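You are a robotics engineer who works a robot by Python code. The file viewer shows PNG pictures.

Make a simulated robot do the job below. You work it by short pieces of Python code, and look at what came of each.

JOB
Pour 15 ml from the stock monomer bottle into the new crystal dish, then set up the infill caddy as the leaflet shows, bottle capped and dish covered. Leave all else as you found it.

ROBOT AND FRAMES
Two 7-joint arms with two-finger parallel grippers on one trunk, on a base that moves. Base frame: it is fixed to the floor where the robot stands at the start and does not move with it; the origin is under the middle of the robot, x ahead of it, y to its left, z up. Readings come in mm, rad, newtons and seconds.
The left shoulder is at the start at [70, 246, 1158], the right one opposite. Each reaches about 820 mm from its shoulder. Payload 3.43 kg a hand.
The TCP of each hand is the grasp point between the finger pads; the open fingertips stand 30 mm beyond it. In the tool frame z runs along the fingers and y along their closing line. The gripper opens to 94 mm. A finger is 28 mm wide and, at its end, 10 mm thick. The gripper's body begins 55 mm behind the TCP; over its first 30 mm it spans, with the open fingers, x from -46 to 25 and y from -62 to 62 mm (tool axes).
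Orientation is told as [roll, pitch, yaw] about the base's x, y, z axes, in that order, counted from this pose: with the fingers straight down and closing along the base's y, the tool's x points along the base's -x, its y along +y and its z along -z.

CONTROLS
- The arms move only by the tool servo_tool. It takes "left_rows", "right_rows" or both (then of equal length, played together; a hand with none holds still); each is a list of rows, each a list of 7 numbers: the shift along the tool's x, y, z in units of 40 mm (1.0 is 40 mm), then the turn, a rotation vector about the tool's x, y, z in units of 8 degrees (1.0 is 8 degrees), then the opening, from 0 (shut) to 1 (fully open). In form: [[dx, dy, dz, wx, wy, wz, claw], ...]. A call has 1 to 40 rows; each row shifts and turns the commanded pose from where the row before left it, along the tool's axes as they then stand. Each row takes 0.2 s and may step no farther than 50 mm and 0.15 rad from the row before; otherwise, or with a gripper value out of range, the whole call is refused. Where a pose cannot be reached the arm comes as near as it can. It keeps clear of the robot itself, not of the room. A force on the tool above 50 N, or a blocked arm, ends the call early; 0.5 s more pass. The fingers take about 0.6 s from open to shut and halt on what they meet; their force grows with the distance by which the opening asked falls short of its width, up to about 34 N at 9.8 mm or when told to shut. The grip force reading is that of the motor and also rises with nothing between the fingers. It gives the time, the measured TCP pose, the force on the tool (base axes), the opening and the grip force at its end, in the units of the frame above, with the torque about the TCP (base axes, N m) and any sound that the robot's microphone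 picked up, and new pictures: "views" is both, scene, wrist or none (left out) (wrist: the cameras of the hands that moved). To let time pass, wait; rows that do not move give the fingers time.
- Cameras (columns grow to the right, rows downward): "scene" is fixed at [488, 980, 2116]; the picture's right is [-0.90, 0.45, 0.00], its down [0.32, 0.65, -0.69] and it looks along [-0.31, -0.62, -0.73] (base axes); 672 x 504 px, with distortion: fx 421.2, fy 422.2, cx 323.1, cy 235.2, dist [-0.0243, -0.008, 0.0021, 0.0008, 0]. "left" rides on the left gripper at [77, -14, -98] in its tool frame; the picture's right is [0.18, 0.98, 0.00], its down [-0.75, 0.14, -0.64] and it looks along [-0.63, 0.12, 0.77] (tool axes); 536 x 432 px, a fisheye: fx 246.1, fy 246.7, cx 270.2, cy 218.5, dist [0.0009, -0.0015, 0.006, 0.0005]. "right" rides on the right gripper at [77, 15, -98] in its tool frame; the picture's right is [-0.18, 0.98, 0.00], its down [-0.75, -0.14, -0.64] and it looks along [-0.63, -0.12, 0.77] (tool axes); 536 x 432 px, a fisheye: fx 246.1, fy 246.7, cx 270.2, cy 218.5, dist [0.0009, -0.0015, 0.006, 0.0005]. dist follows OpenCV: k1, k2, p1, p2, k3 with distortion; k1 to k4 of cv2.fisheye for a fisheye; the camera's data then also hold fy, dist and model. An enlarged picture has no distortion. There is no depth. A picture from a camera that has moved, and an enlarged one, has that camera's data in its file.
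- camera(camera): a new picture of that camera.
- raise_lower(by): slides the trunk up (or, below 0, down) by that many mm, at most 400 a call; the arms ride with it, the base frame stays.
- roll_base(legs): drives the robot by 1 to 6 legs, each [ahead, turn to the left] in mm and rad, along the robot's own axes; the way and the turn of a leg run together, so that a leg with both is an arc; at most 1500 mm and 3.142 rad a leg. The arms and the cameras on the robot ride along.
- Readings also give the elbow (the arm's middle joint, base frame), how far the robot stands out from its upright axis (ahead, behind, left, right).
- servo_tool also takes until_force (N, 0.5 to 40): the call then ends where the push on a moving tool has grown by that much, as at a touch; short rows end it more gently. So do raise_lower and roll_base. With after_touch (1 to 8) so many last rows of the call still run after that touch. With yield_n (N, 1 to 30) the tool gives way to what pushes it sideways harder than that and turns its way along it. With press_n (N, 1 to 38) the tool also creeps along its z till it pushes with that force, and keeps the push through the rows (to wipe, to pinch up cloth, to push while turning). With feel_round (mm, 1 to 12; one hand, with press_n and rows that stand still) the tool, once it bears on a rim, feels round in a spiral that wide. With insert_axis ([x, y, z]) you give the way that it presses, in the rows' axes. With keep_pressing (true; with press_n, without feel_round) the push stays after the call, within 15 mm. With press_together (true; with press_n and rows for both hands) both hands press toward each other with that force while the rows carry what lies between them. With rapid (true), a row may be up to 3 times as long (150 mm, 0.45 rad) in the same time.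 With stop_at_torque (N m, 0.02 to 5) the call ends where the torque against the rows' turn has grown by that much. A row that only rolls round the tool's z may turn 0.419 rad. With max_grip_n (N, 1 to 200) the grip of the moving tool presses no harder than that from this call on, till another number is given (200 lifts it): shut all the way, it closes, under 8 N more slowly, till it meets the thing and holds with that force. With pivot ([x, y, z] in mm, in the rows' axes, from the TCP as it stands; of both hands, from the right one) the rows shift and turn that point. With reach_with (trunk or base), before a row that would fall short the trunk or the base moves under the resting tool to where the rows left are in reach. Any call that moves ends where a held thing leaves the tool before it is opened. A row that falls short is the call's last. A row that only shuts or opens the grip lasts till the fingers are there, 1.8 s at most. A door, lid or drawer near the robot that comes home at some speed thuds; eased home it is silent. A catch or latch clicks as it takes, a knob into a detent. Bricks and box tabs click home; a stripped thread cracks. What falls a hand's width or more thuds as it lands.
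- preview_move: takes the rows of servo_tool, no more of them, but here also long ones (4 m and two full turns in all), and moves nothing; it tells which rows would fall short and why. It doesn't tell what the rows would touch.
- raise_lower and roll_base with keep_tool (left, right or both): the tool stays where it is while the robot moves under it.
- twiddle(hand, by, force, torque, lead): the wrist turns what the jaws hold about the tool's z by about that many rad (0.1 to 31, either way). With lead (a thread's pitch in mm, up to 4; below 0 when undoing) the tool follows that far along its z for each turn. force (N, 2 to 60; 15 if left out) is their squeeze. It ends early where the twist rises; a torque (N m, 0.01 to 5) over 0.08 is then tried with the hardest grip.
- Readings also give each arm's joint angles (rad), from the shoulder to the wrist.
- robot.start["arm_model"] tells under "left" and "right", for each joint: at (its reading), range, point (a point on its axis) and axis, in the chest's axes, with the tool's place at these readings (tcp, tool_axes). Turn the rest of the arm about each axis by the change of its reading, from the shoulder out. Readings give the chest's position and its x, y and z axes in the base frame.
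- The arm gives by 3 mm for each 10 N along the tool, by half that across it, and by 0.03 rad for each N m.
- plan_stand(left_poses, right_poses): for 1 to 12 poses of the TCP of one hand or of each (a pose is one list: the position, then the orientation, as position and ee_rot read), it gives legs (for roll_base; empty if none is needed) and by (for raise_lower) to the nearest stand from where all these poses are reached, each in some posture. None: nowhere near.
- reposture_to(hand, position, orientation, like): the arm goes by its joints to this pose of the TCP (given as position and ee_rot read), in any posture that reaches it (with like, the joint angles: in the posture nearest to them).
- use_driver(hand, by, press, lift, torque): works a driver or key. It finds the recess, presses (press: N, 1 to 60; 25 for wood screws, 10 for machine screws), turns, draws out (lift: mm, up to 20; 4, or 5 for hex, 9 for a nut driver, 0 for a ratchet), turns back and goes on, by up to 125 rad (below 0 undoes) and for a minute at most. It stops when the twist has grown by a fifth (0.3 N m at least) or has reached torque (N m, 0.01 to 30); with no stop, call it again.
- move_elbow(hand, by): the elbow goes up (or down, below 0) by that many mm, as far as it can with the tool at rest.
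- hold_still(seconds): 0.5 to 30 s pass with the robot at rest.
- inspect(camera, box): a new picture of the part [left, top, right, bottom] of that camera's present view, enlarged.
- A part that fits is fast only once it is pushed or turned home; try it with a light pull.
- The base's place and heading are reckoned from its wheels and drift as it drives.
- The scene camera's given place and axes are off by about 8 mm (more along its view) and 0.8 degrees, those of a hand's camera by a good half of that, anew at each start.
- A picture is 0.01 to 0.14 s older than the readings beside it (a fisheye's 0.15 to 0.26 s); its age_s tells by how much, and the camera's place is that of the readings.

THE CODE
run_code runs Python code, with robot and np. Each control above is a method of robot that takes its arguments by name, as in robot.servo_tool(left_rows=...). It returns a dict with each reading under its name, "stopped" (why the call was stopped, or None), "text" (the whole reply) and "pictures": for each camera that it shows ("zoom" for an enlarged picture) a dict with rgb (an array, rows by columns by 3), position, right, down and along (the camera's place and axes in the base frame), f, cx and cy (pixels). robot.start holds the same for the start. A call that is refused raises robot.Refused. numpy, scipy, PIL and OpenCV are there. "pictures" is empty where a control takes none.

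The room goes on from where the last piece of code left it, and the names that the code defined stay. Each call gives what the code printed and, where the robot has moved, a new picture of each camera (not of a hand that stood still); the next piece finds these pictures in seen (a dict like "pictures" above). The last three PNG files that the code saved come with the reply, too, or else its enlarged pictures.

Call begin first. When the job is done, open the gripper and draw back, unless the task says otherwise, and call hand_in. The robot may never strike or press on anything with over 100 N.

Request:
begin()

```text
The code runs in /workdir/runs/start0.
time: 0.0
left_position: [477.8, 487.6, 1133.7]
left_ee_rot: [0.002, 0.0, -0.001]
left_wrist_force: [-0.3, 0.7, -0.7]
left_moment: [0.02, 0.0, 0.03]
left_grip_width: 93.7
left_gripper_force: 0.1
left_joint angles: [2.587, -0.03, -0.771, 1.484, 0.86, -1.525, -0.361]
left_elbow: [240.3, 258.2, 1395.4]
right_position: [279.5, -546.7, 1033.6]
right_ee_rot: [0.0, 0.001, 0.001]
right_wrist_force: [-0.4, -0.3, 0.8]
right_moment: [0.0, 0.02, -0.01]
right_grip_width: 93.7
right_gripper_force: 0.1
right_joint angles: [2.583, -0.033, -1.138, 2.066, 0.951, -1.121, -1.175]
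right_elbow: [232.2, -264.2, 1396.8]
trunk travel left (down, up): [-738.0, 102.0]
robot x, y, heading: [3.0, 1.6, -0.002]
stands out: [530.0, 272.0, 549.0, 610.0]
chest position: [0.5, 0.5, 1157.9]
chest axes: [[1.0, 0.0, -0.0001], [0.0, 1.0, 0.0], [0.0001, 0.0, 1.0]]
at 0 s; pictures: scene, right, left
```

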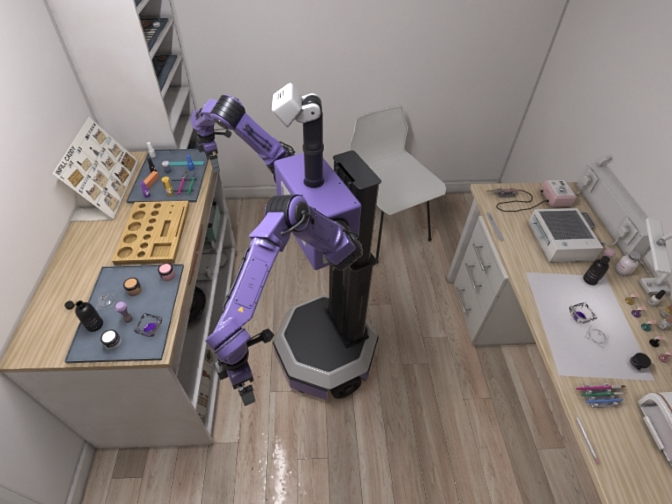

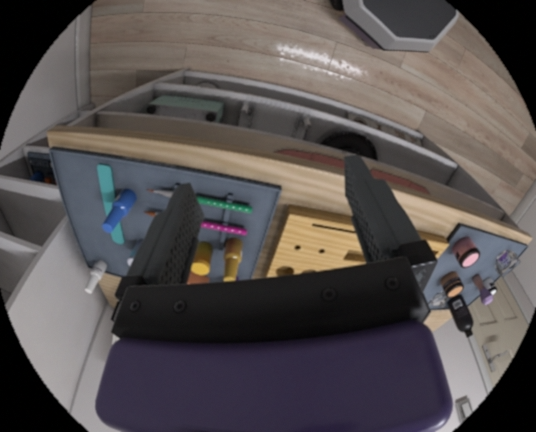

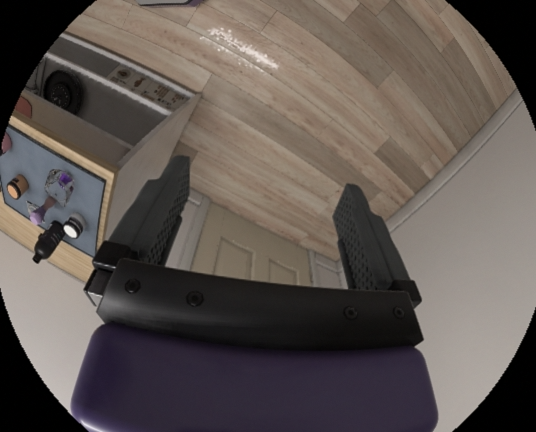

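```python
print(robot.start.keys())
print({k:v for k,v in robot.start['pictures']['scene'].items() if k!='rgb'})
print({k:v for k,v in robot.start['pictures']['right'].items() if k!='rgb'})
print(robot.start['arm_model'])
from PIL import Image
def save(p,name): Image.fromarray(p['rgb']).save(name)
for i,b in enumerate([[45,110,157,226],[105,135,225,265],[50,250,200,370]]):
    r=robot.inspect(camera='scene',box=b)
    z=r['pictures']['zoom']; print(z['rgb'].shape,{k:v for k,v in z.items() if k!='rgb'})
    save(z,f'z{i}.png')
```

```text
dict_keys(['stopped', 'text', 'time', 'left_position', 'left_ee_rot', 'left_wrist_force', 'left_moment', 'left_grip_width', 'left_gripper_force', 'left_joint angles', 'left_elbow', 'right_position', 'right_ee_rot', 'right_wrist_force', 'right_moment', 'right_grip_width', 'right_gripper_force', 'right_joint angles', 'right_elbow', 'trunk travel left (down, up)', 'robot x, y, heading', 'stands out', 'chest position', 'chest axes', 'pictures', 'arm_model'])
{'position': array([ 488.,  980., 2116.]), 'right': array([-0.8955,  0.4451,  0.    ]), 'down': array([ 0.3228,  0.6495, -0.6885]), 'along': array([-0.3064, -0.6165, -0.7253]), 'f': 421.2, 'cx': 323.1, 'cy': 235.2, 'fy': 422.2, 'dist': array([-0.0243, -0.008 ,  0.0021,  0.0008,  0.    ]), 'model': 'radial', 'age_s': 0.113}
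{'position': array([ 201.4, -532.7, 1130.8]), 'right': array([1.826e-01, 9.832e-01, 8.000e-04]), 'down': array([ 0.753 , -0.1405,  0.6428]), 'along': array([ 0.6322, -0.1168, -0.766 ]), 'f': 246.1, 'cx': 270.2, 'cy': 218.5, 'fy': 246.7, 'dist': array([ 0.0009, -0.0015,  0.006 ,  0.0005]), 'model': 'fisheye', 'age_s': 0.182}
{'left': {'at': [2.5864, -0.03054, -0.77231, 1.48353, 0.8608, -1.52507, -0.36093], 'range': [[-1.15192, 2.96706], [-0.40143, 2.56563], [-2.56563, 2.56563], [0.03491, 2.51327], [-2.86234, 2.86234], [-2.86234, 2.86234], [-3.00197, 3.00197]], 'point': [[69.9, 177.1, 0.1], [69.9, 246.3, 0.1], [115.6, 243.7, 73.9], [240.8, 258.2, 235.4], [325.7, 329.5, 231.0], [476.7, 487.0, 166.4], [476.7, 487.0, 111.4]], 'axis': [[0.0, -1.0, 0.0], [-0.8499, 0.0, 0.527], [-0.5268, 0.0305, -0.8495], [-0.5815, 0.716, 0.3863], [-0.6635, -0.6921, 0.284], [0.3055, -0.8102, 0.5003], [-0.0006, -0.0001, 1.0]], 'slides': [False, False, False, False, False, False, False], 'tcp': [476.8, 487.0, -23.6], 'tool_axes': [[-1.0, 0.0001, -0.0006], [0.0001, 1.0, 0.0001], [0.0006, 0.0001, -1.0]]}, 'right': {'at': [2.58361, -0.03316, -1.13761, 2.0656, 0.95138, -1.1212, -1.17478], 'range': [[-1.15192, 2.96706], [-0.40143, 2.56563], [-2.56563, 2.56563], [0.03491, 2.51327], [-2.86234, 2.86234], [-2.86234, 2.86234], [-3.00197, 3.00197]], 'point': [[69.9, -177.0, 0.1], [69.9, -246.3, 0.1], [115.8, -243.4, 73.7], [234.1, -263.6, 239.8], [261.3, -362.6, 197.5], [278.6, -547.8, 66.5], [278.6, -547.8, 11.5]], 'axis': [[0.0, -1.0, 0.0], [0.8484, 0.0, -0.5294], [0.5291, 0.0331, 0.8479], [0.7627, 0.4195, -0.4923], [0.0761, -0.814, -0.5758], [-0.7982, -0.3349, -0.5007], [0.0008, -0.0002, -1.0]], 'slides': [False, False, False, False, False, False, False], 'tcp': [278.7, -547.8, -123.5], 'tool_axes': [[-1.0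, -0.001, -0.0008], [-0.001, 1.0, -0.0002], [0.0008, -0.0002, -1.0]]}}
(506, 672, 3) {'position': array([ 488.,  980., 2116.]), 'right': array([-0.8955,  0.4451,  0.    ]), 'down': array([ 0.3228,  0.6495, -0.6885]), 'along': array([-0.3064, -0.6165, -0.7253]), 'f': 1799.6, 'cx': 1297.9, 'cy': 545.6, 'age_s': 0.113}
(506, 672, 3) {'position': array([ 488.,  980., 2116.]), 'right': array([-0.8955,  0.4451,  0.    ]), 'down': array([ 0.3228,  0.6495, -0.6885]), 'along': array([-0.3064, -0.6165, -0.7253]), 'f': 1624.6, 'cx': 950.8, 'cy': 390.8, 'age_s': 0.113}
(506, 672, 3) {'position': array([ 488.,  980., 2116.]), 'right': array([-0.8955,  0.4451,  0.    ]), 'down': array([ 0.3228,  0.6495, -0.6885]), 'along': array([-0.3064, -0.6165, -0.7253]), 'f': 1753.7, 'cx': 1170.6, 'cy': -60.9, 'age_s': 0.113}
at 0 s; pictures: z0.png, z1.png, z2.png
```

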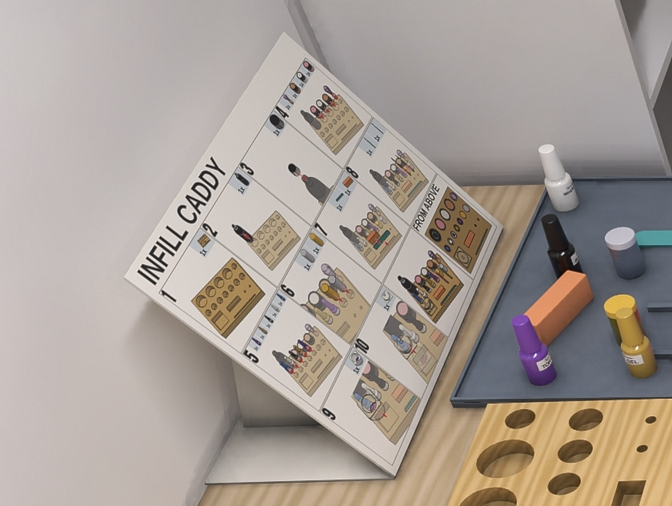

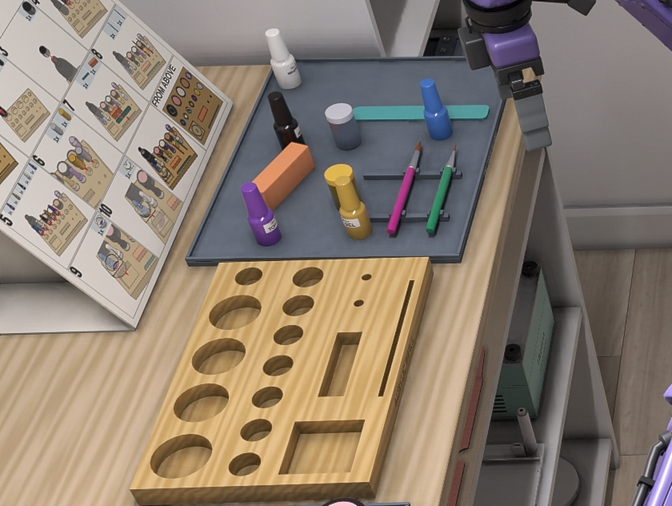

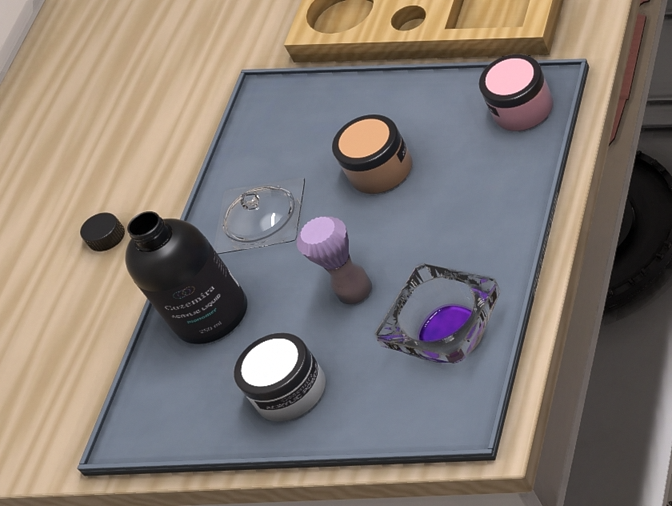

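```python
for i,b in enumerate([[520,235,672,400],[125,305,175,345],[60,280,130,340]]):
    r=robot.inspect(camera='scene',box=b)
    z=r['pictures']['zoom']; 
    save(z,f'z{i}.png')
```

```text
at 0 s; pictures: z0.png, z1.png, z2.png
```

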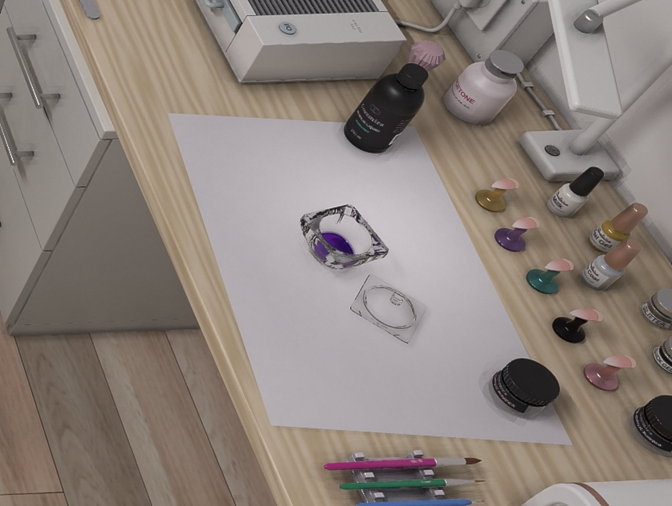

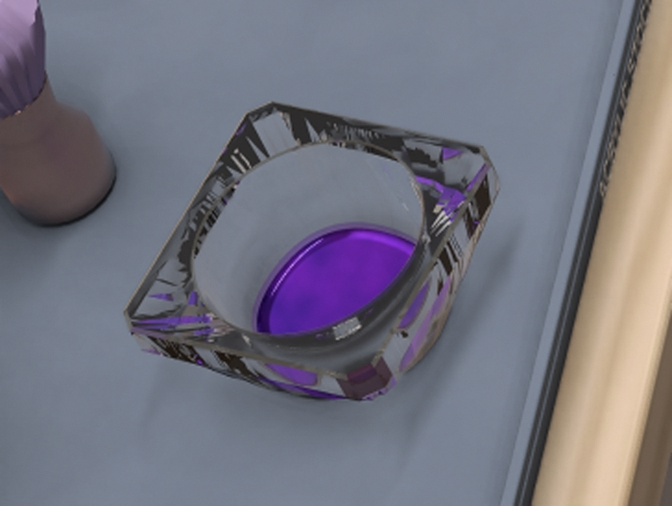

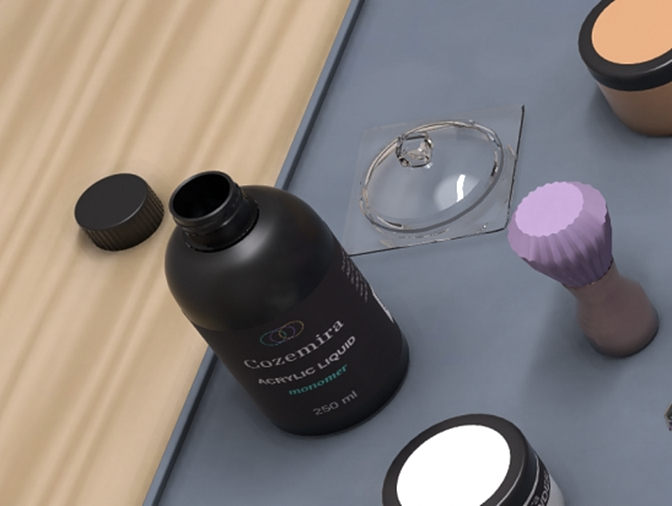

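```python
import cv2, numpy as np
from scipy.spatial.transform import Rotation as Rot
np.set_printoptions(precision=3,suppress=True,linewidth=160)
R0=np.diag([-1.,1,-1])
def rpy2R(r): return Rot.from_euler('xyz',r).as_matrix()@R0
def R2rpy(R): return Rot.from_matrix(R@R0).as_euler('xyz')
def camR(p): 
    M=np.array([p['right'],p['down'],p['along']]).T
    u,s,vt=np.linalg.svd(M); return u@vt
def ray(p,uv):
    K=np.array([[p['f'],0,p['cx']],[0,p.get('fy',p['f']),p['cy']],[0,0,1.]])
    uv=np.array(uv,float).reshape(1,1,2)
    m=p.get('model')
    if m=='fisheye': n=cv2.fisheye.undistortPoints(uv,K,np.array(p['dist'],float))
    elif m=='radial': n=cv2.undistortPoints(uv,K,np.array(p['dist'],float))
    else: n=cv2.undistortPoints(uv,K,None)
    d=camR(p)@np.array([n[0,0,0],n[0,0,1],1]); return np.array(p['position'],float),d/np.linalg.norm(d)
def proj(p,X):
    X=np.array(X,float).reshape(-1,3)
    c=(X-p['position'])@camR(p)
    K=np.array([[p['f'],0,p['cx']],[0,p.get('fy',p['f']),p['cy']],[0,0,1.]])
    m=p.get('model')
    if m=='fisheye': uv,_=cv2.fisheye.projectPoints(c.reshape(-1,1,3),np.zeros(3),np.zeros(3),K,np.array(p['dist'],float))
    else: uv,_=cv2.projectPoints(c.reshape(-1,1,3),np.zeros(3),np.zeros(3),K,np.array(p['dist'],float) if m=='radial' else None)
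    return uv.reshape(-1,2)
def onz(p,uv,z):
    o,d=ray(p,uv); return o+d*(z-o[2])/d[2]
def tri(*obs):
    A=np.zeros((3,3));b=np.zeros(3);rs=[ray(p,uv) for p,uv in obs]
    for o,d in rs:
        M=np.eye(3)-np.outer(d,d);A+=M;b+=M@o
    X=np.linalg.solve(A,b)
    return X,[round(float(np.linalg.norm(np.cross(X-o,d))),1) for o,d in rs]
S0=robot.start['pictures']['scene'];Rr0=robot.start['pictures']['right'];L0=robot.start['pictures']['left']
print(tri((S0,(166,269)),(Rr0,(470,257))))
print(tri((S0,(131,284)),(Rr0,(455,291)),(L0,(14,190))))
print(tri((S0,(162,360)),(L0,(106,183))))
print(tri((S0,(208,151)),(Rr0,(51,150))))
for uv in [(162,360),(66,361),(102,266),(184,265),(208,151),(158,150),(126,202),(197,201),(113,263),(176,262),(187,202),(135,203),(113,218),(138,158),(175,368),(0,369)]:
    print(uv,onz(S0,uv,850))
```

```text
(array([ 578.624, -180.687,  882.141]), [5.0, 5.0])
(array([ 714.851, -160.523,  880.816]), [9.5, 5.7, 8.8])
(array([668.136, 185.219, 868.749]), [3.1, 3.1])
(array([ 224.635, -852.371,  880.055]), [2.1, 2.1])
(162, 360) [670.448 169.606 850.   ]
(66, 361) [956.256  34.308 850.   ]
(102, 266) [ 800.236 -333.805  850.   ]
(184, 265) [ 509.441 -194.887  850.   ]
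(208, 151) [ 217.825 -893.272  850.   ]
(158, 150) [  447.665 -1020.015   850.   ]
(126, 202) [ 658.053 -678.151  850.   ]
(197, 201) [ 367.535 -539.412  850.   ]
(113, 263) [ 759.043 -330.268  850.   ]
(176, 262) [ 534.091 -224.077  850.   ]
(187, 202) [ 409.731 -553.099  850.   ]
(135, 203) [ 622.333 -652.628  850.   ]
(113, 218) [ 725.127 -596.204  850.   ]
(138, 158) [ 552.833 -996.205  850.   ]
(175, 368) [638.603 215.985 850.   ]
(0, 369) [1156.558  -30.908  850.   ]
at 0 s; pictures: none, as the robot has not moved
```

```python
ST=dict(robot.start)
GR={'left':1.0,'right':1.0}
def upd(r):
    for k,v in r.items():
        if k not in('pictures',): ST[k]=v
    return r
def pose(h): return np.array(ST[h+'_position'],float), rpy2R(ST[h+'_ee_rot'])
def mkrows(p0,Ra,wps,g,step=30,astep=0.12,nmin=1):
    rows=[];p=np.array(p0,float);R=Ra.copy()
    for (p1,R1) in wps:
        p1=np.array(p1,float)
        rv=Rot.from_matrix(R.T@R1).as_rotvec()
        n=max(nmin,int(np.ceil(np.linalg.norm(p1-p)/step)),int(np.ceil(np.linalg.norm(rv)/astep)))
        dp=(p1-p)/n
        for i in range(n):
            rows.append([*(R.T@dp/40),*(rv/n/np.radians(8)),g])
            R=R@Rot.from_rotvec(rv/n).as_matrix()
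        p=p1
    return [[float(x) for x in r] for r in rows]
def rep(h):
    print(h,'pos',ST[h+'_position'],'rot',ST[h+'_ee_rot'],'F',ST[h+'_wrist_force'],'w',ST[h+'_grip_width'],'gf',ST[h+'_gripper_force'],'stop',ST.get('stopped'))
def extra(r):
    keys=('time','left_','right_','trunk','robot x','stands','chest')
    for l in r['text'].split('\n'):
        if l and not l.startswith(keys): print('  >>',l)
def path(h,wps,g=None,step=30,astep=0.12,quiet=False,**kw):
    if g is not None: GR[h]=g
    p,R=pose(h)
    rows=mkrows(p,R,wps,GR[h],step,astep)
    for i in range(0,len(rows),40):
        r=upd(robot.servo_tool(**{h+'_rows':rows[i:i+40]},**kw))
        extra(r)
        if r['stopped']: break
    if not quiet: rep(h)
    return r
def move(h,p=None,R=None,**kw):
    p0,Ra=pose(h)
    return path(h,[(p0 if p is None else p,Ra if R is None else R)],**kw)
def prev(h,wps):
    p,R=pose(h)
    rows=mkrows(p,R,wps,GR[h],100,0.4)
    r=robot.preview_move(**{h+'_rows':rows}); print(r['text']); return r
def grip(h,g,n=1,**kw):
    GR[h]=g
    r=upd(robot.servo_tool(**{h+'_rows':[[0,0,0,0,0,0,g]]*n},**kw)); extra(r); rep(h); return r
def cam(c): return robot.camera(camera=c)['pictures'][c]
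def zoom(c,b,name=None):
    z=robot.inspect(camera=c,box=[int(x) for x in b])['pictures']['zoom']
    if name: save(z,name)
    return z
prev('left',[([330,330,1180],R0)])
prev('right',[([330,-330,1180],R0)])
```

```text
every row is in reach
right hand would fall short: row 2, 3 (row 2: the arm would meet the robot's body; short by 40.0 mm and 0.0 rad; another posture of the arm reaches the last pose; with reach_with the robot looks for a place from which the rows are in reach)
at 0 s; pictures: scene
```

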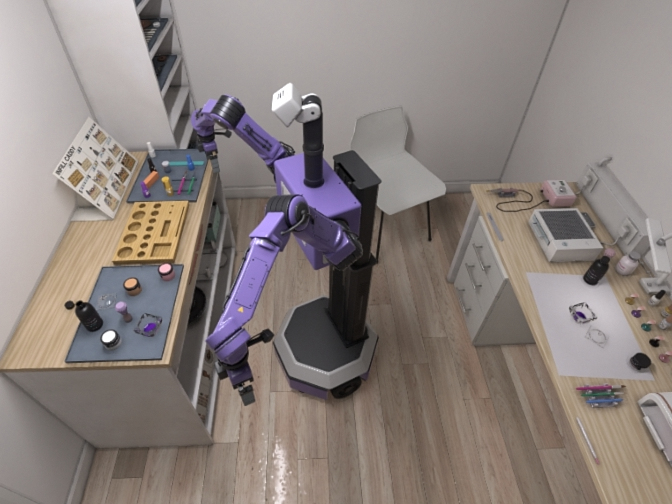

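```python
Rl=rpy2R([0,-0.85,-0.40])
r=prev('right',[([330,-600,1130],rpy2R([0,-0.2,-0.2])),([540,-735,1140],Rl)])
```

```text
every row is in reach
at 0 s; pictures: scene
```

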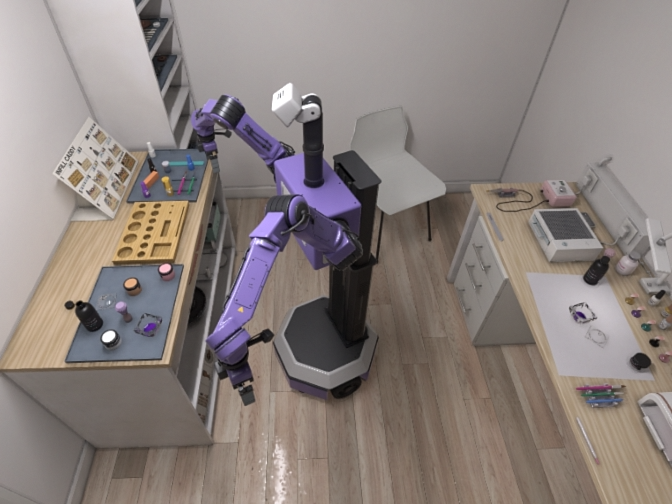

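```python
r=path('right',[([330,-600,1130],rpy2R([0,-0.2,-0.2])),([520,-715,1140],Rl)])
```

```text
>> right joints allow a turn about the tool's z of: [4.014, -2.618]
right pos [520.4, -716.2, 1141.8] rot [0.001, -0.85, -0.401] F [-0.4, -0.3, -0.4] w 93.7 gf 0.1 stop None
at 3 s; pictures: scene, right
```

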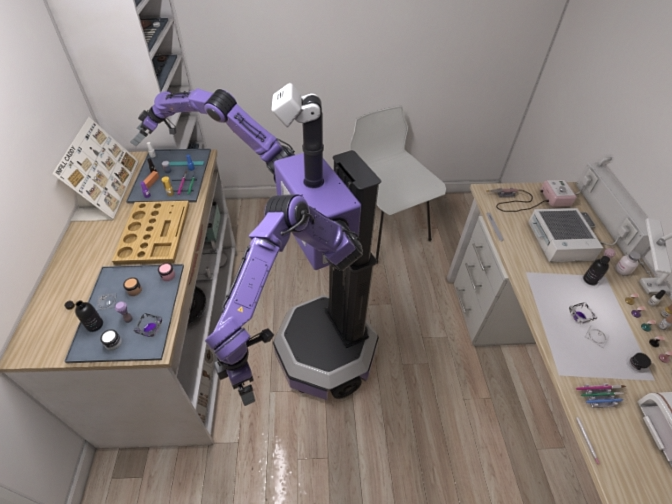

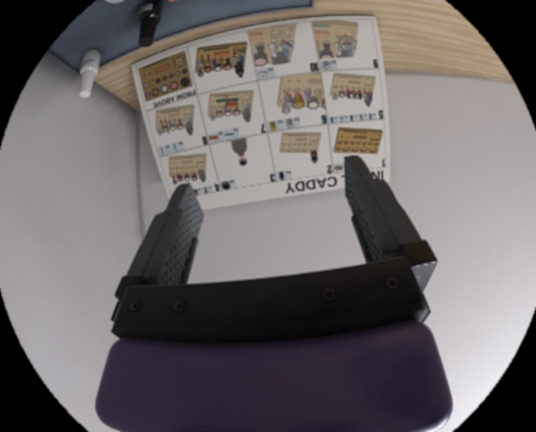

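```python
def zs(c,b,name,rot=True,sc=1):
    z=zoom(c,b); im=Image.fromarray(z['rgb'])
    if rot: im=im.rotate(180)
    if sc!=1: im=im.resize((int(im.width*sc),int(im.height*sc)),Image.LANCZOS)
    im.save(name); return z
z=zs('right',[260,95,390,200],'z0.png',sc=2)
z=zs('right',[140,95,280,200],'z1.png',sc=2)
z=zs('right',[245,10,385,120],'z2.png',sc=2)
print(z['rgb'].shape,z['f'])
```

```text
(536, 536, 3) 646.2
at 3 s; pictures: z0.png, z1.png, z2.png
```

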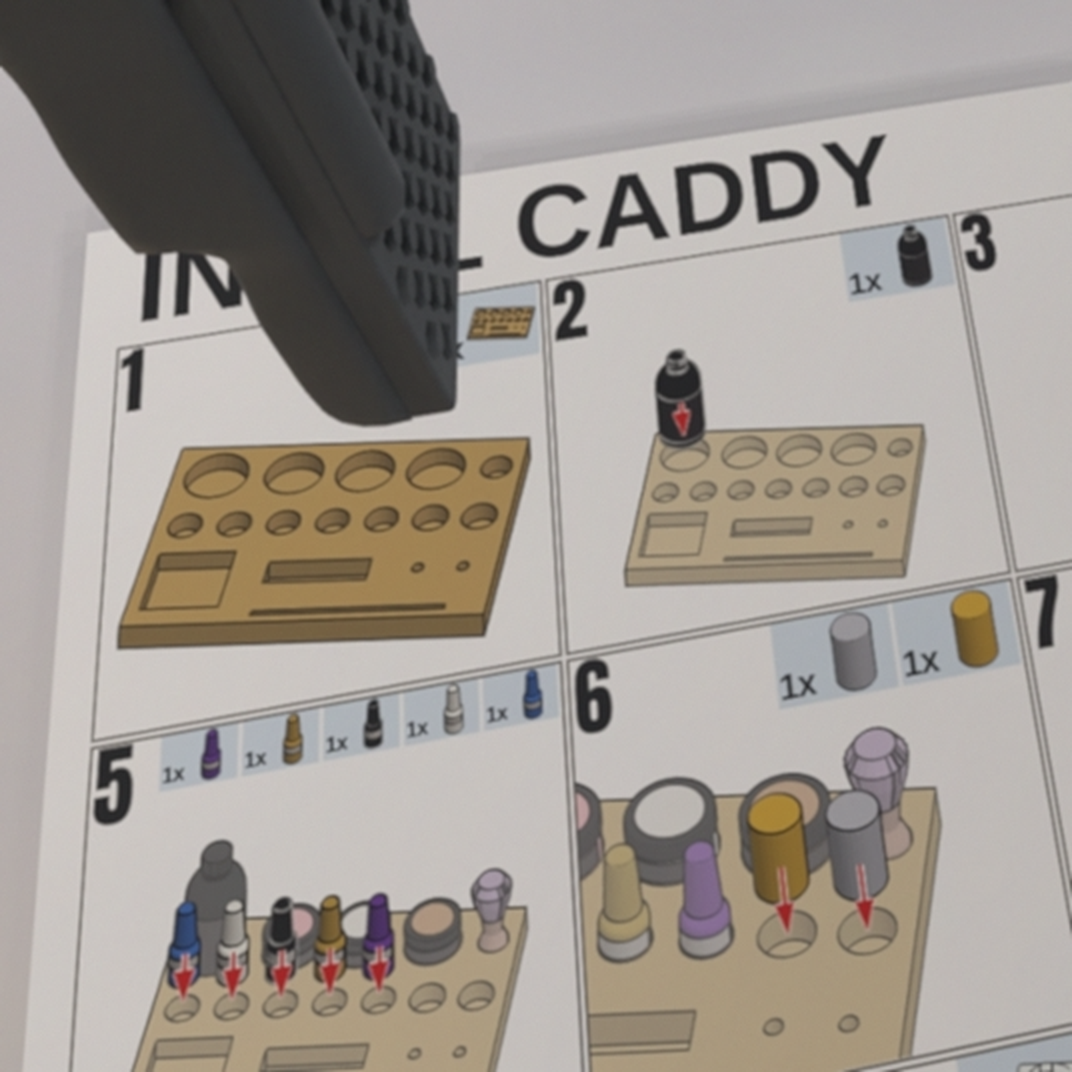

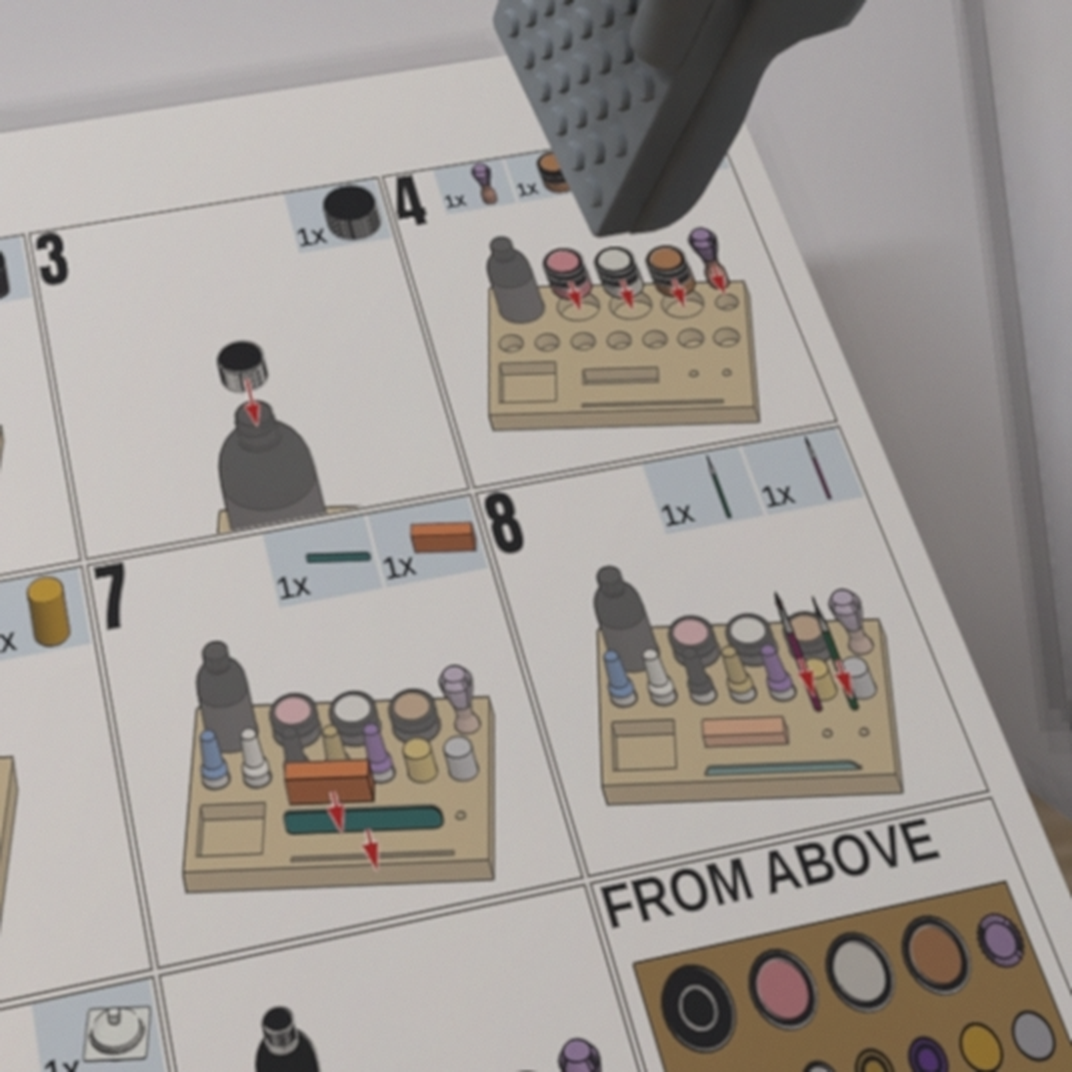

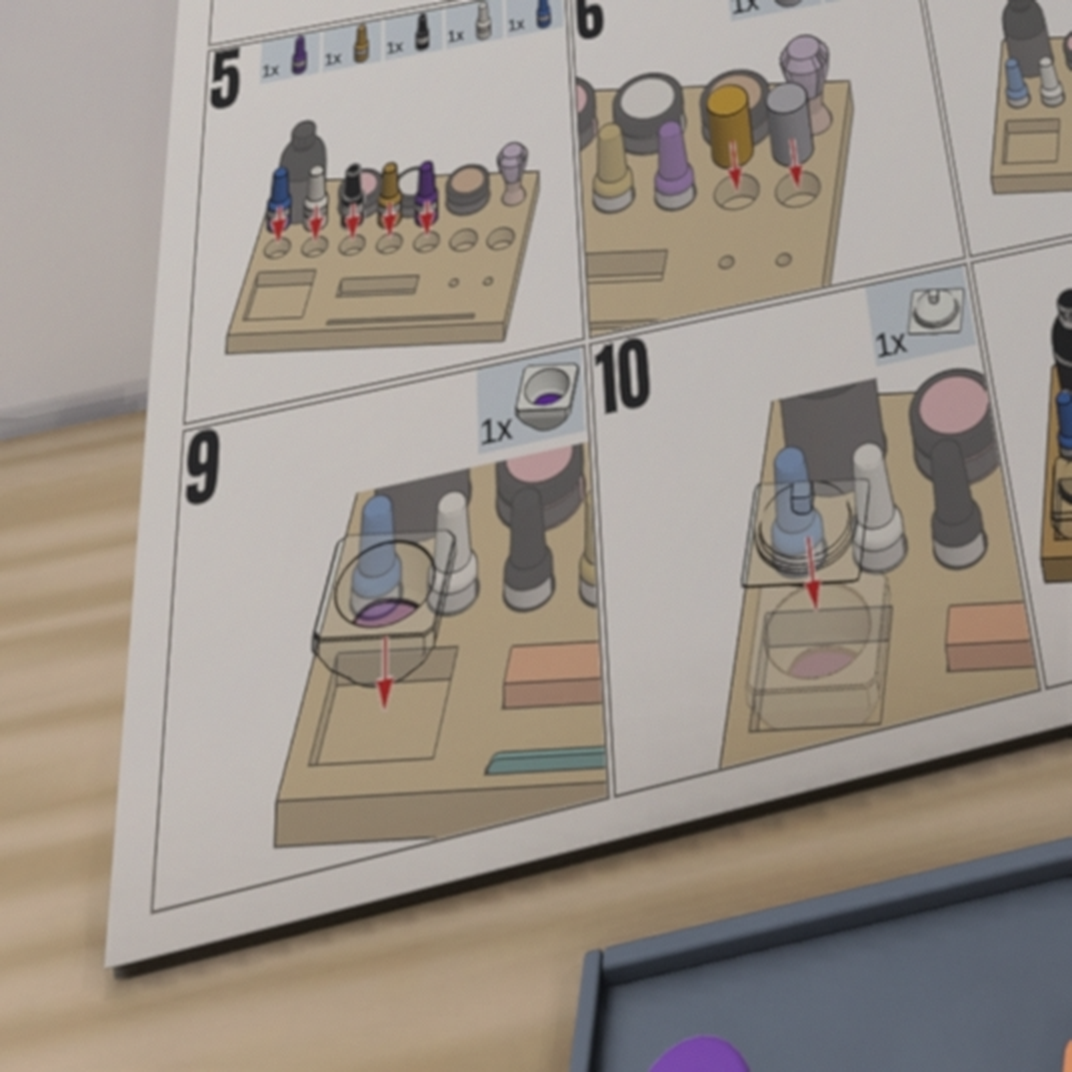

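```python
z=zs('right',[135,50,200,110],'z0.png',sc=2)
z=zs('right',[190,30,255,90],'z1.png',sc=2)
z=zs('right',[145,100,210,160],'z2.png',sc=2)
print(z['rgb'].shape,z['f'])
```

```text
(536, 536, 3) 1501.9
at 3 s; pictures: z0.png, z1.png, z2.png
```

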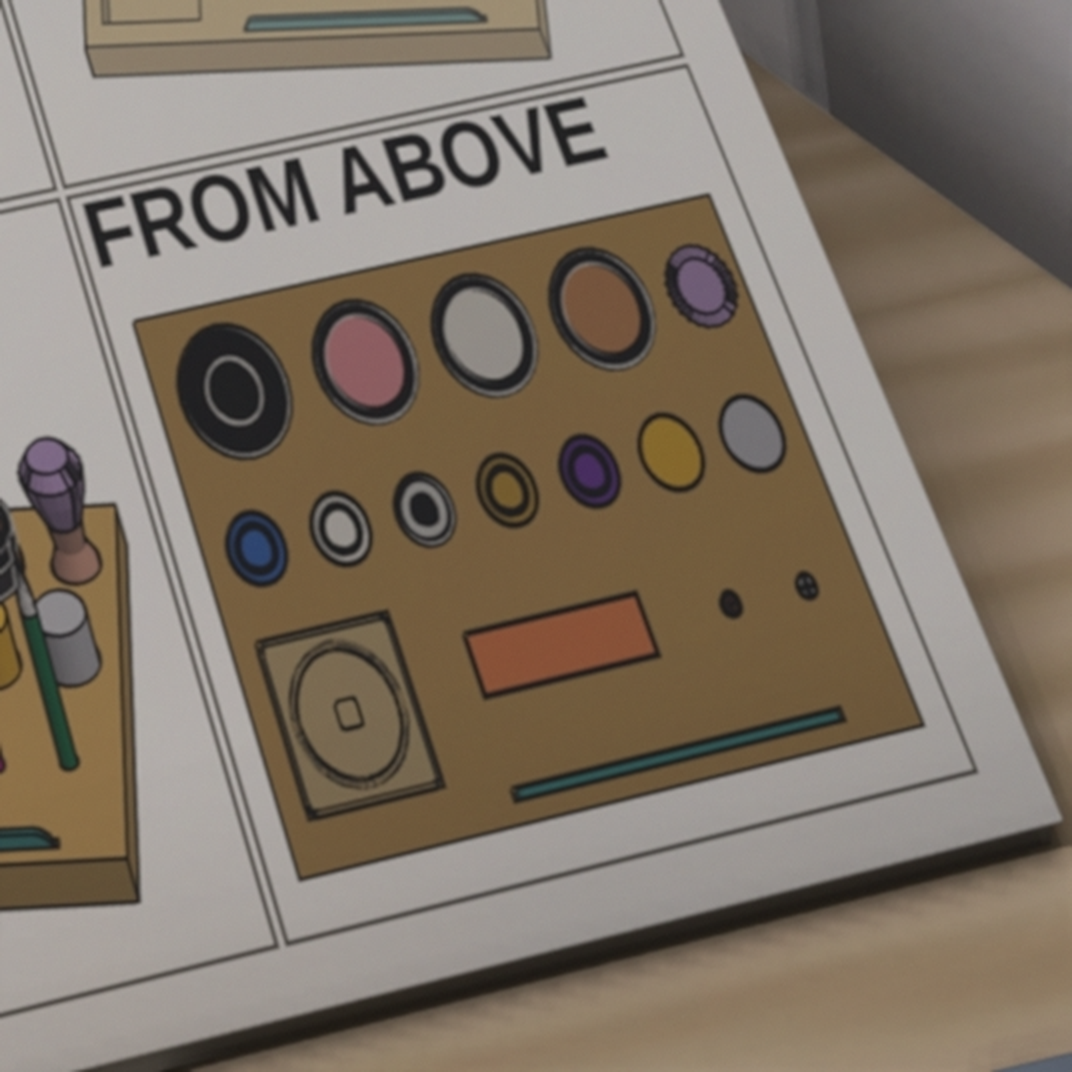

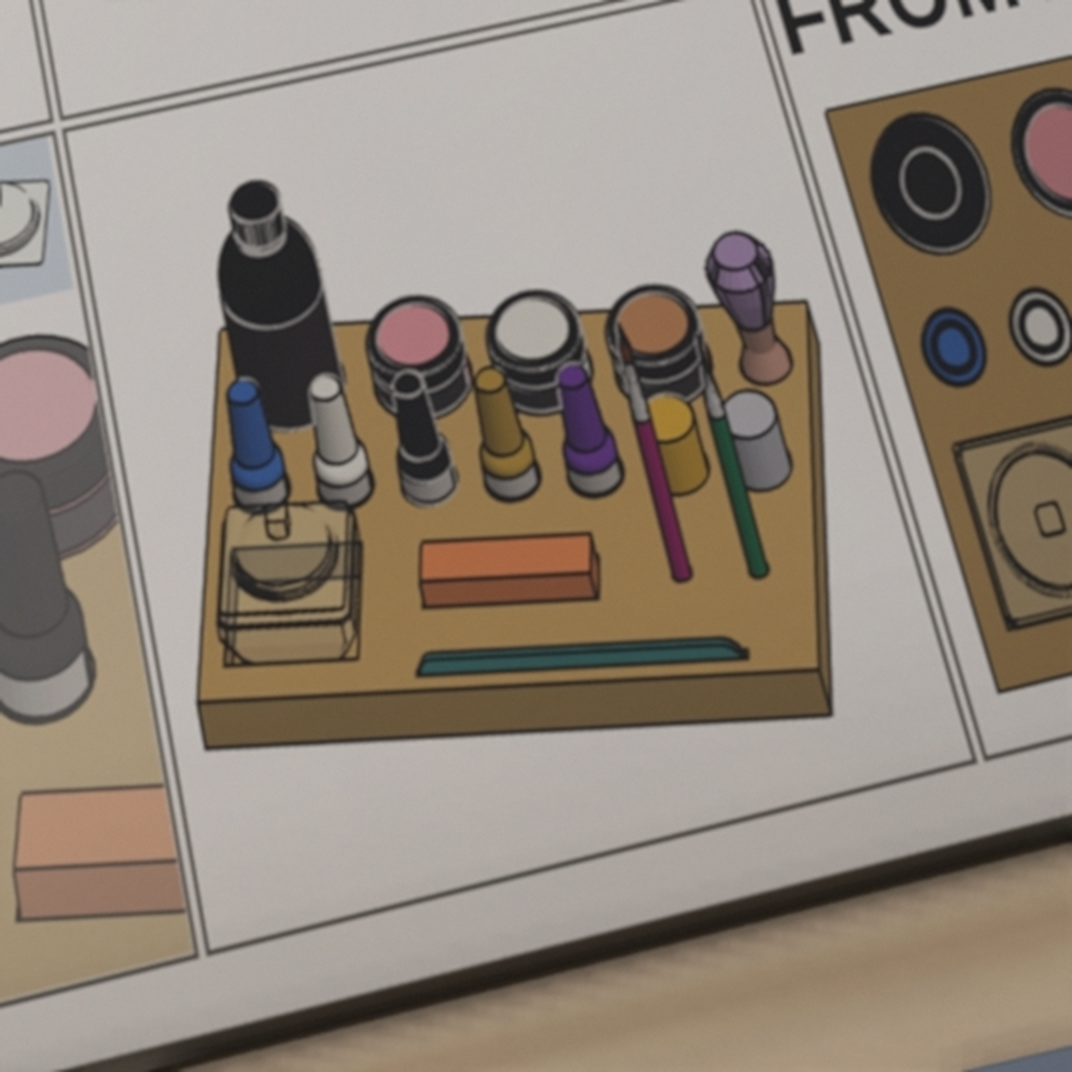

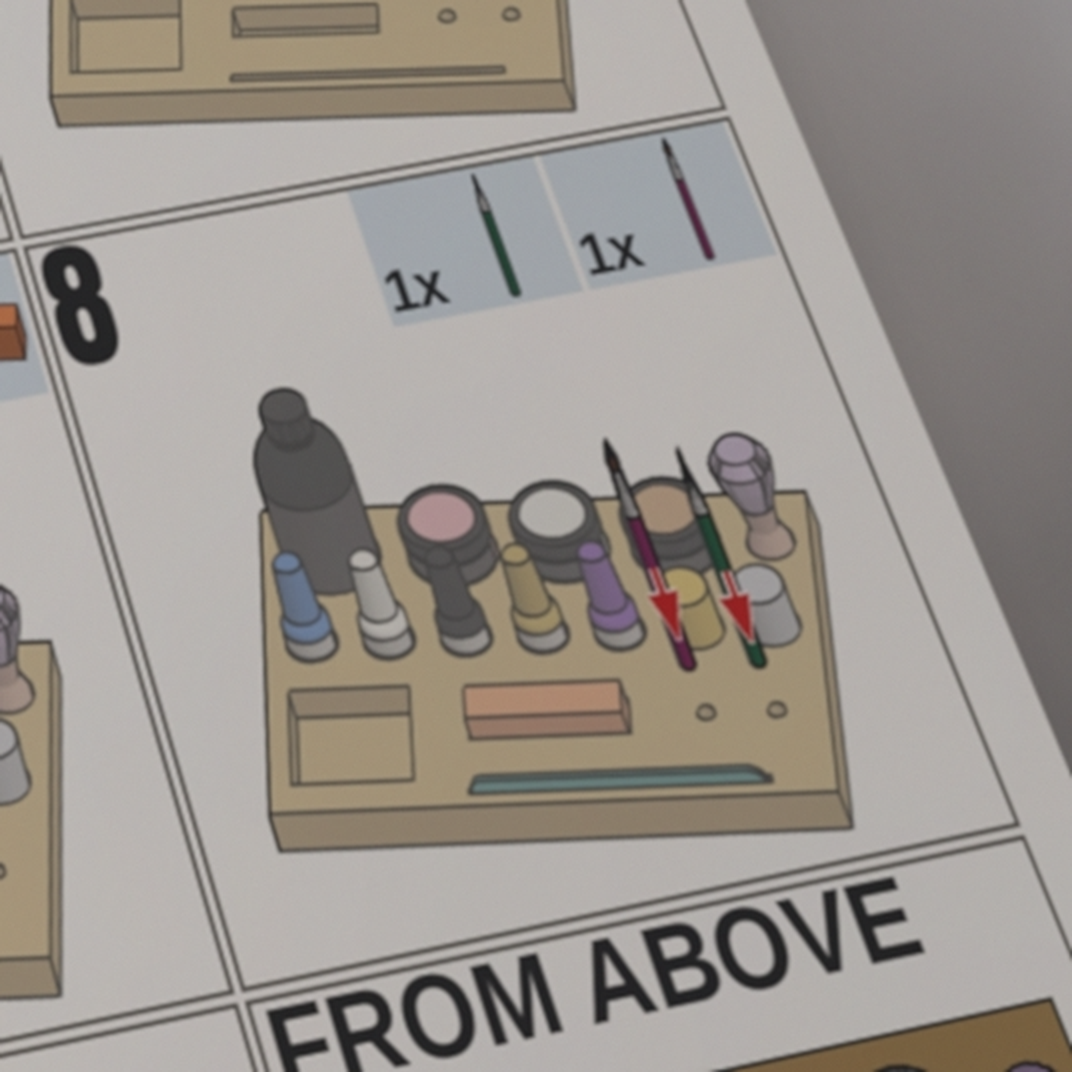

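```python
import time
AM=robot.start['arm_model']
def chest():
    return np.array(ST['chest position'],float), np.array(ST['chest axes'],float).T
def fk(h,q,allp=False):
    m=AM[h]; R=np.eye(3); t=np.zeros(3); pts=[];axs=[]
    for i in range(7):
        a=np.array(m['axis'][i]);a=a/np.linalg.norm(a);p=np.array(m['point'][i])
        pts.append(R@p+t);axs.append(R@a)
        Ri=Rot.from_rotvec(a*(q[i]-m['at'][i])).as_matrix()
        t=R@(p-Ri@p)+t; R=R@Ri
    P=R@np.array(m['tcp'])+t; Rt=R@np.array(m['tool_axes']).T
    return (P,Rt,np.array(pts),np.array(axs)) if allp else (P,Rt)
c,Rc=chest()
P,Rt=fk('right',ST['right_joint angles']); print(c+Rc@P,R2rpy(Rc@Rt),ST['right_position'],ST['right_joint angles'],ST['chest position'])
for h in ['left']:
    m=AM[h];pp=np.array(m['point']);print(np.linalg.norm(pp[3]-pp[1]),np.linalg.norm(pp[5]-pp[3]))
    for e in [0.035,0.2,0.4,0.6,1.0]:
        q=list(m['at']);q[3]=e;_,_,pts,_=fk(h,q,True);print(e,np.linalg.norm(pts[5]-pts[1]))
print(r['text'])
```

```text
[ 519.765 -715.673 1142.19 ] [-0.    -0.85  -0.398] [520.4, -716.2, 1141.8] [2.543, 0.394, -0.948, 1.297, 1.365, -0.789, -1.03] [0.5, 0.5, 1157.4]
291.0575716245843 335.79644131527067
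0.035 624.9693514929749
0.2 626.8470112008391
0.4 623.4363990772325
0.6 613.8291324281411
1.0 576.4770072686969
time: 3.2
left_position: [478.0, 487.7, 1133.6]
left_ee_rot: [0.002, 0.0, -0.001]
left_wrist_force: [0.4, -0.4, -0.2]
left_moment: [-0.02, 0.0, 0.0]
left_grip_width: 93.7
left_gripper_force: 0.0
left_joint angles: [2.587, -0.03, -0.771, 1.482, 0.86, -1.527, -0.36]
left_elbow: [245.0, 260.6, 1392.0]
right_position: [520.4, -716.2, 1141.8]
right_ee_rot: [0.001, -0.85, -0.401]
right_wrist_force: [-0.4, -0.3, -0.4]
right_moment: [-0.02, -0.03, -0.02]
right_grip_width: 93.7
right_gripper_force: 0.1
right_joint angles: [2.543, 0.394, -0.948, 1.297, 1.365, -0.789, -1.03]
right_elbow: [230.8, -381.7, 1358.9]
right joints allow a turn about the tool's z of: [4.014, -2.618]
trunk travel left (down, up): [-738.0, 102.0]
robot x, y, heading: [3.0, 1.6, -0.002]
stands out: [570.0, 272.0, 549.0, 781.0]
chest position: [0.5, 0.5, 1157.4]
chest axes: [[1.0, 0.0, -0.0001], [0.0, 1.0, 0.0], [0.0001, 0.0, 1.0]]
at 3 s; pictures: none, as the robot has not moved
```

```python
TH=-0.40
def B(u,v,z): return np.array([u*np.cos(TH)-v*np.sin(TH),u*np.sin(TH)+v*np.cos(TH),z])
def UV(X): X=np.array(X); return np.array([X[0]*np.cos(TH)+X[1]*np.sin(TH),-X[0]*np.sin(TH)+X[1]*np.cos(TH),X[2]])
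for uv,z in [((213,443),0),((236,250),0),((175,368),870),((220,165),870),((380,260),0),((430,240),0),((446,188),450),((385,213),450),((274,340),250),((327,392),250),((378,345),250)]:
    print(uv,z,UV(onz(S0,uv,z)))
Rd=rpy2R([0,0,TH])
prev('right',[(B(600,-480,1130),Rd)])
z=zoom('scene',[150,130,470,460],'z0.png')
```

```text
(213, 443) 0 [549.738 407.756   0.   ]
(236, 250) 0 [ 536.876 -811.889    0.   ]
(175, 368) 870 [497.193 457.809 870.   ]
(220, 165) 870 [ 467.255 -587.784  870.   ]
(380, 260) 0 [-414.03  -666.029    0.   ]
(430, 240) 0 [-784.336 -822.549    0.   ]
(446, 188) 450 [-803.778 -837.012  450.   ]
(385, 213) 450 [-394.552 -639.245  450.   ]
(274, 340) 250 [245.673  21.364 250.   ]
(327, 392) 250 [  1.693 298.864 250.   ]
(378, 345) 250 [-263.808   79.789  250.   ]
every row is in reach
at 3 s; pictures: scene, z0.png
```

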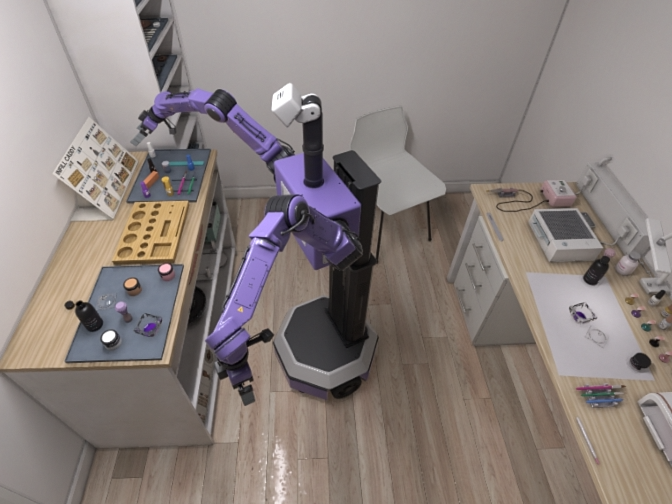

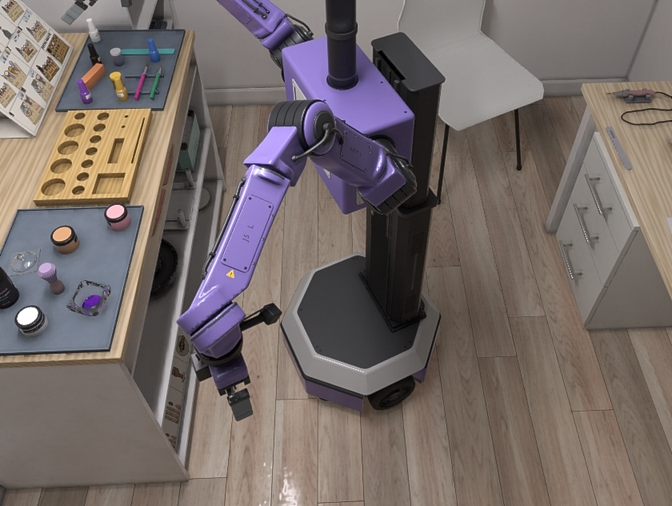

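```python
prev('left',[([420,400,1150],R0)])
prev('right',[([400,-480,1150],R0)])
r=path('right',[([400,-480,1150],R0)])
r=path('left',[([420,400,1150],R0)])
r=upd(robot.roll_base(legs=[[0,-1.10],[248,0],[0,0.68]])); print(r['text'])
```

```text
every row is in reach
every row is in reach
  >> right joints allow a turn about the tool's z of: [1.396, -2.618]
right pos [400.4, -479.1, 1149.1] rot [-0.002, 0.0, -0.002] F [-0.5, 0.8, 0.6] w 93.7 gf 0.1 stop None
  >> left joints allow a turn about the tool's z of: [2.793, -0.175]
left pos [418.9, 399.7, 1149.6] rot [0.004, -0.002, -0.001] F [0.0, -0.4, 0.0] w 93.7 gf 0.0 stop None
time: 13.9
left_position: [659.3, -20.6, 1151.1]
left_ee_rot: [0.001, 0.002, -0.409]
left_wrist_force: [0.2, -0.7, 0.2]
left_moment: [0.01, 0.0, -0.01]
left_grip_width: 93.7
left_gripper_force: 0.1
left_joint angles: [2.826, -0.305, -0.698, 1.859, 0.888, -1.491, -0.354]
left_elbow: [348.8, -125.3, 1416.5]
right_position: [292.9, -818.0, 1149.1]
right_ee_rot: [0.0, 0.004, -0.412]
right_wrist_force: [-0.4, -0.8, 0.0]
right_moment: [-0.02, 0.0, -0.02]
right_grip_width: 93.7
right_gripper_force: 0.1
right_joint angles: [2.651, -0.232, -0.969, 1.766, 1.002, -1.552, -0.579]
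right_elbow: [239.1, -495.0, 1404.3]
trunk travel left (down, up): [-738.0, 102.0]
robot x, y, heading: [118.3, -224.0, -0.406]
stands out: [472.0, 272.0, 462.0, 541.0]
chest position: [115.1, -219.3, 1157.9]
chest axes: [[0.9176, -0.3975, -0.0002], [0.3975, 0.9176, -0.0003], [0.0003, 0.0002, 1.0]]
at 14 s; pictures: scene, right, left
```

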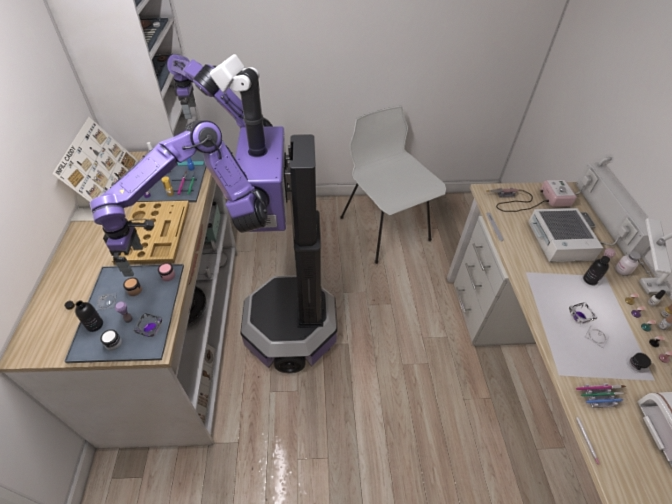

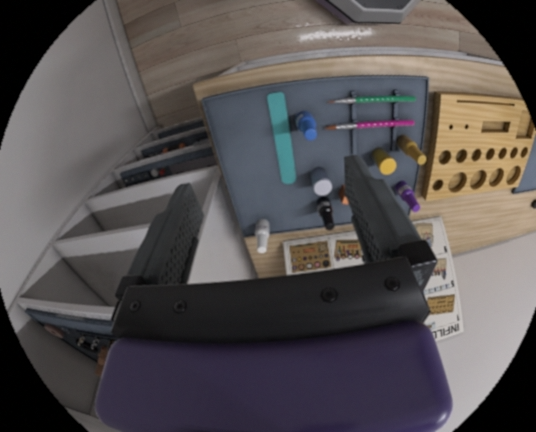

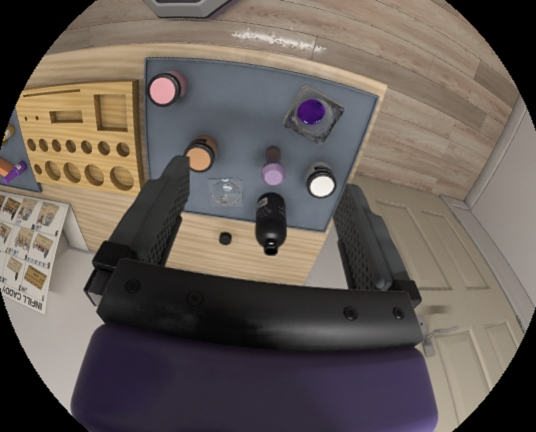

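```python
TH=-0.42
CAMO={'left':np.array([77,-14,-98.]),'right':np.array([77,15,-98.])}
def RB(roll=0,pitch=0,yaw=0): return rpy2R([roll,pitch,TH+yaw])
def lookpose(h,T,dist,R,d=(-0.2,0,1)):
    d=np.array(d,float); d/=np.linalg.norm(d)
    return np.array(T)-dist*(R@d)-R@CAMO[h],R
Lp=seen['left'];Rp=seen['right']
print(UV(tri((Lp,(137,81)),(S0,(176,262)))[0]),UV(tri((Rp,(441,93)),(S0,(187,202)))[0]),UV(tri((Rp,(427,198)),(S0,(135,203)))[0]))
T=B(680,-140,900)
for a in [(0,0,0),(0,-0.4,0),(0,0,-0.9),(0,-0.3,-1.4),(0.3,-0.1,-0.4),(-0.3,-0.1,-0.4),(0,-0.3,0.5)]:
    p,R=lookpose('left',T,260,RB(*a)); print(a,UV(p)); prev('left',[(p,R)])
```

```text
[605.586  -5.858 814.521] [ 604.027 -327.888  860.592] [ 830.557 -326.964  867.43 ]
(0, 0, 0) [ 706.01  -126.    1056.951]
every row is in reach
(0, -0.4, 0) [ 642.837 -126.    1054.69 ]
left hand would fall short: row 1, 2, 3, 4 (row 1: the arm would meet the robot's body; short by 37.0 mm and 0.035 rad; another posture of the arm reaches the last pose; with reach_with the robot looks for a place from which the rows are in reach)
(0, 0, -0.9) [ 707.135 -151.672 1056.951]
every row is in reach
(0, -0.3, -1.4) [ 690.136 -116.4   1057.627]
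left hand would fall short: row 2, 3, 4 (row 2: the arm would meet the robot's body; short by 67.0 mm and 0.244 rad; another posture of the arm reaches the last pose; with reach_with the robot looks for a place from which the rows are in reach)
(0.3, -0.1, -0.4) [ 676.815 -174.49  1055.905]
left hand would fall short: row 1, 2, 3, 4, 5 (row 1: the arm would meet the robot's body; short by 17.0 mm and 0.017 rad; another posture of the arm reaches the last pose; with reach_with the robot looks for a place from which the rows are in reach)
(-0.3, -0.1, -0.4) [ 713.7    -89.37  1047.672]
every row is in reach
(0, -0.3, 0.5) [ 654.39  -138.038 1057.627]
left hand would fall short: row 1, 2, 3, 4, 5 (row 1: the arm would meet the robot's body; short by 19.0 mm and 0.035 rad; another posture of the arm reaches the last pose; with reach_with the robot looks for a place from which the rows are in reach)
at 14 s; pictures: scene
```

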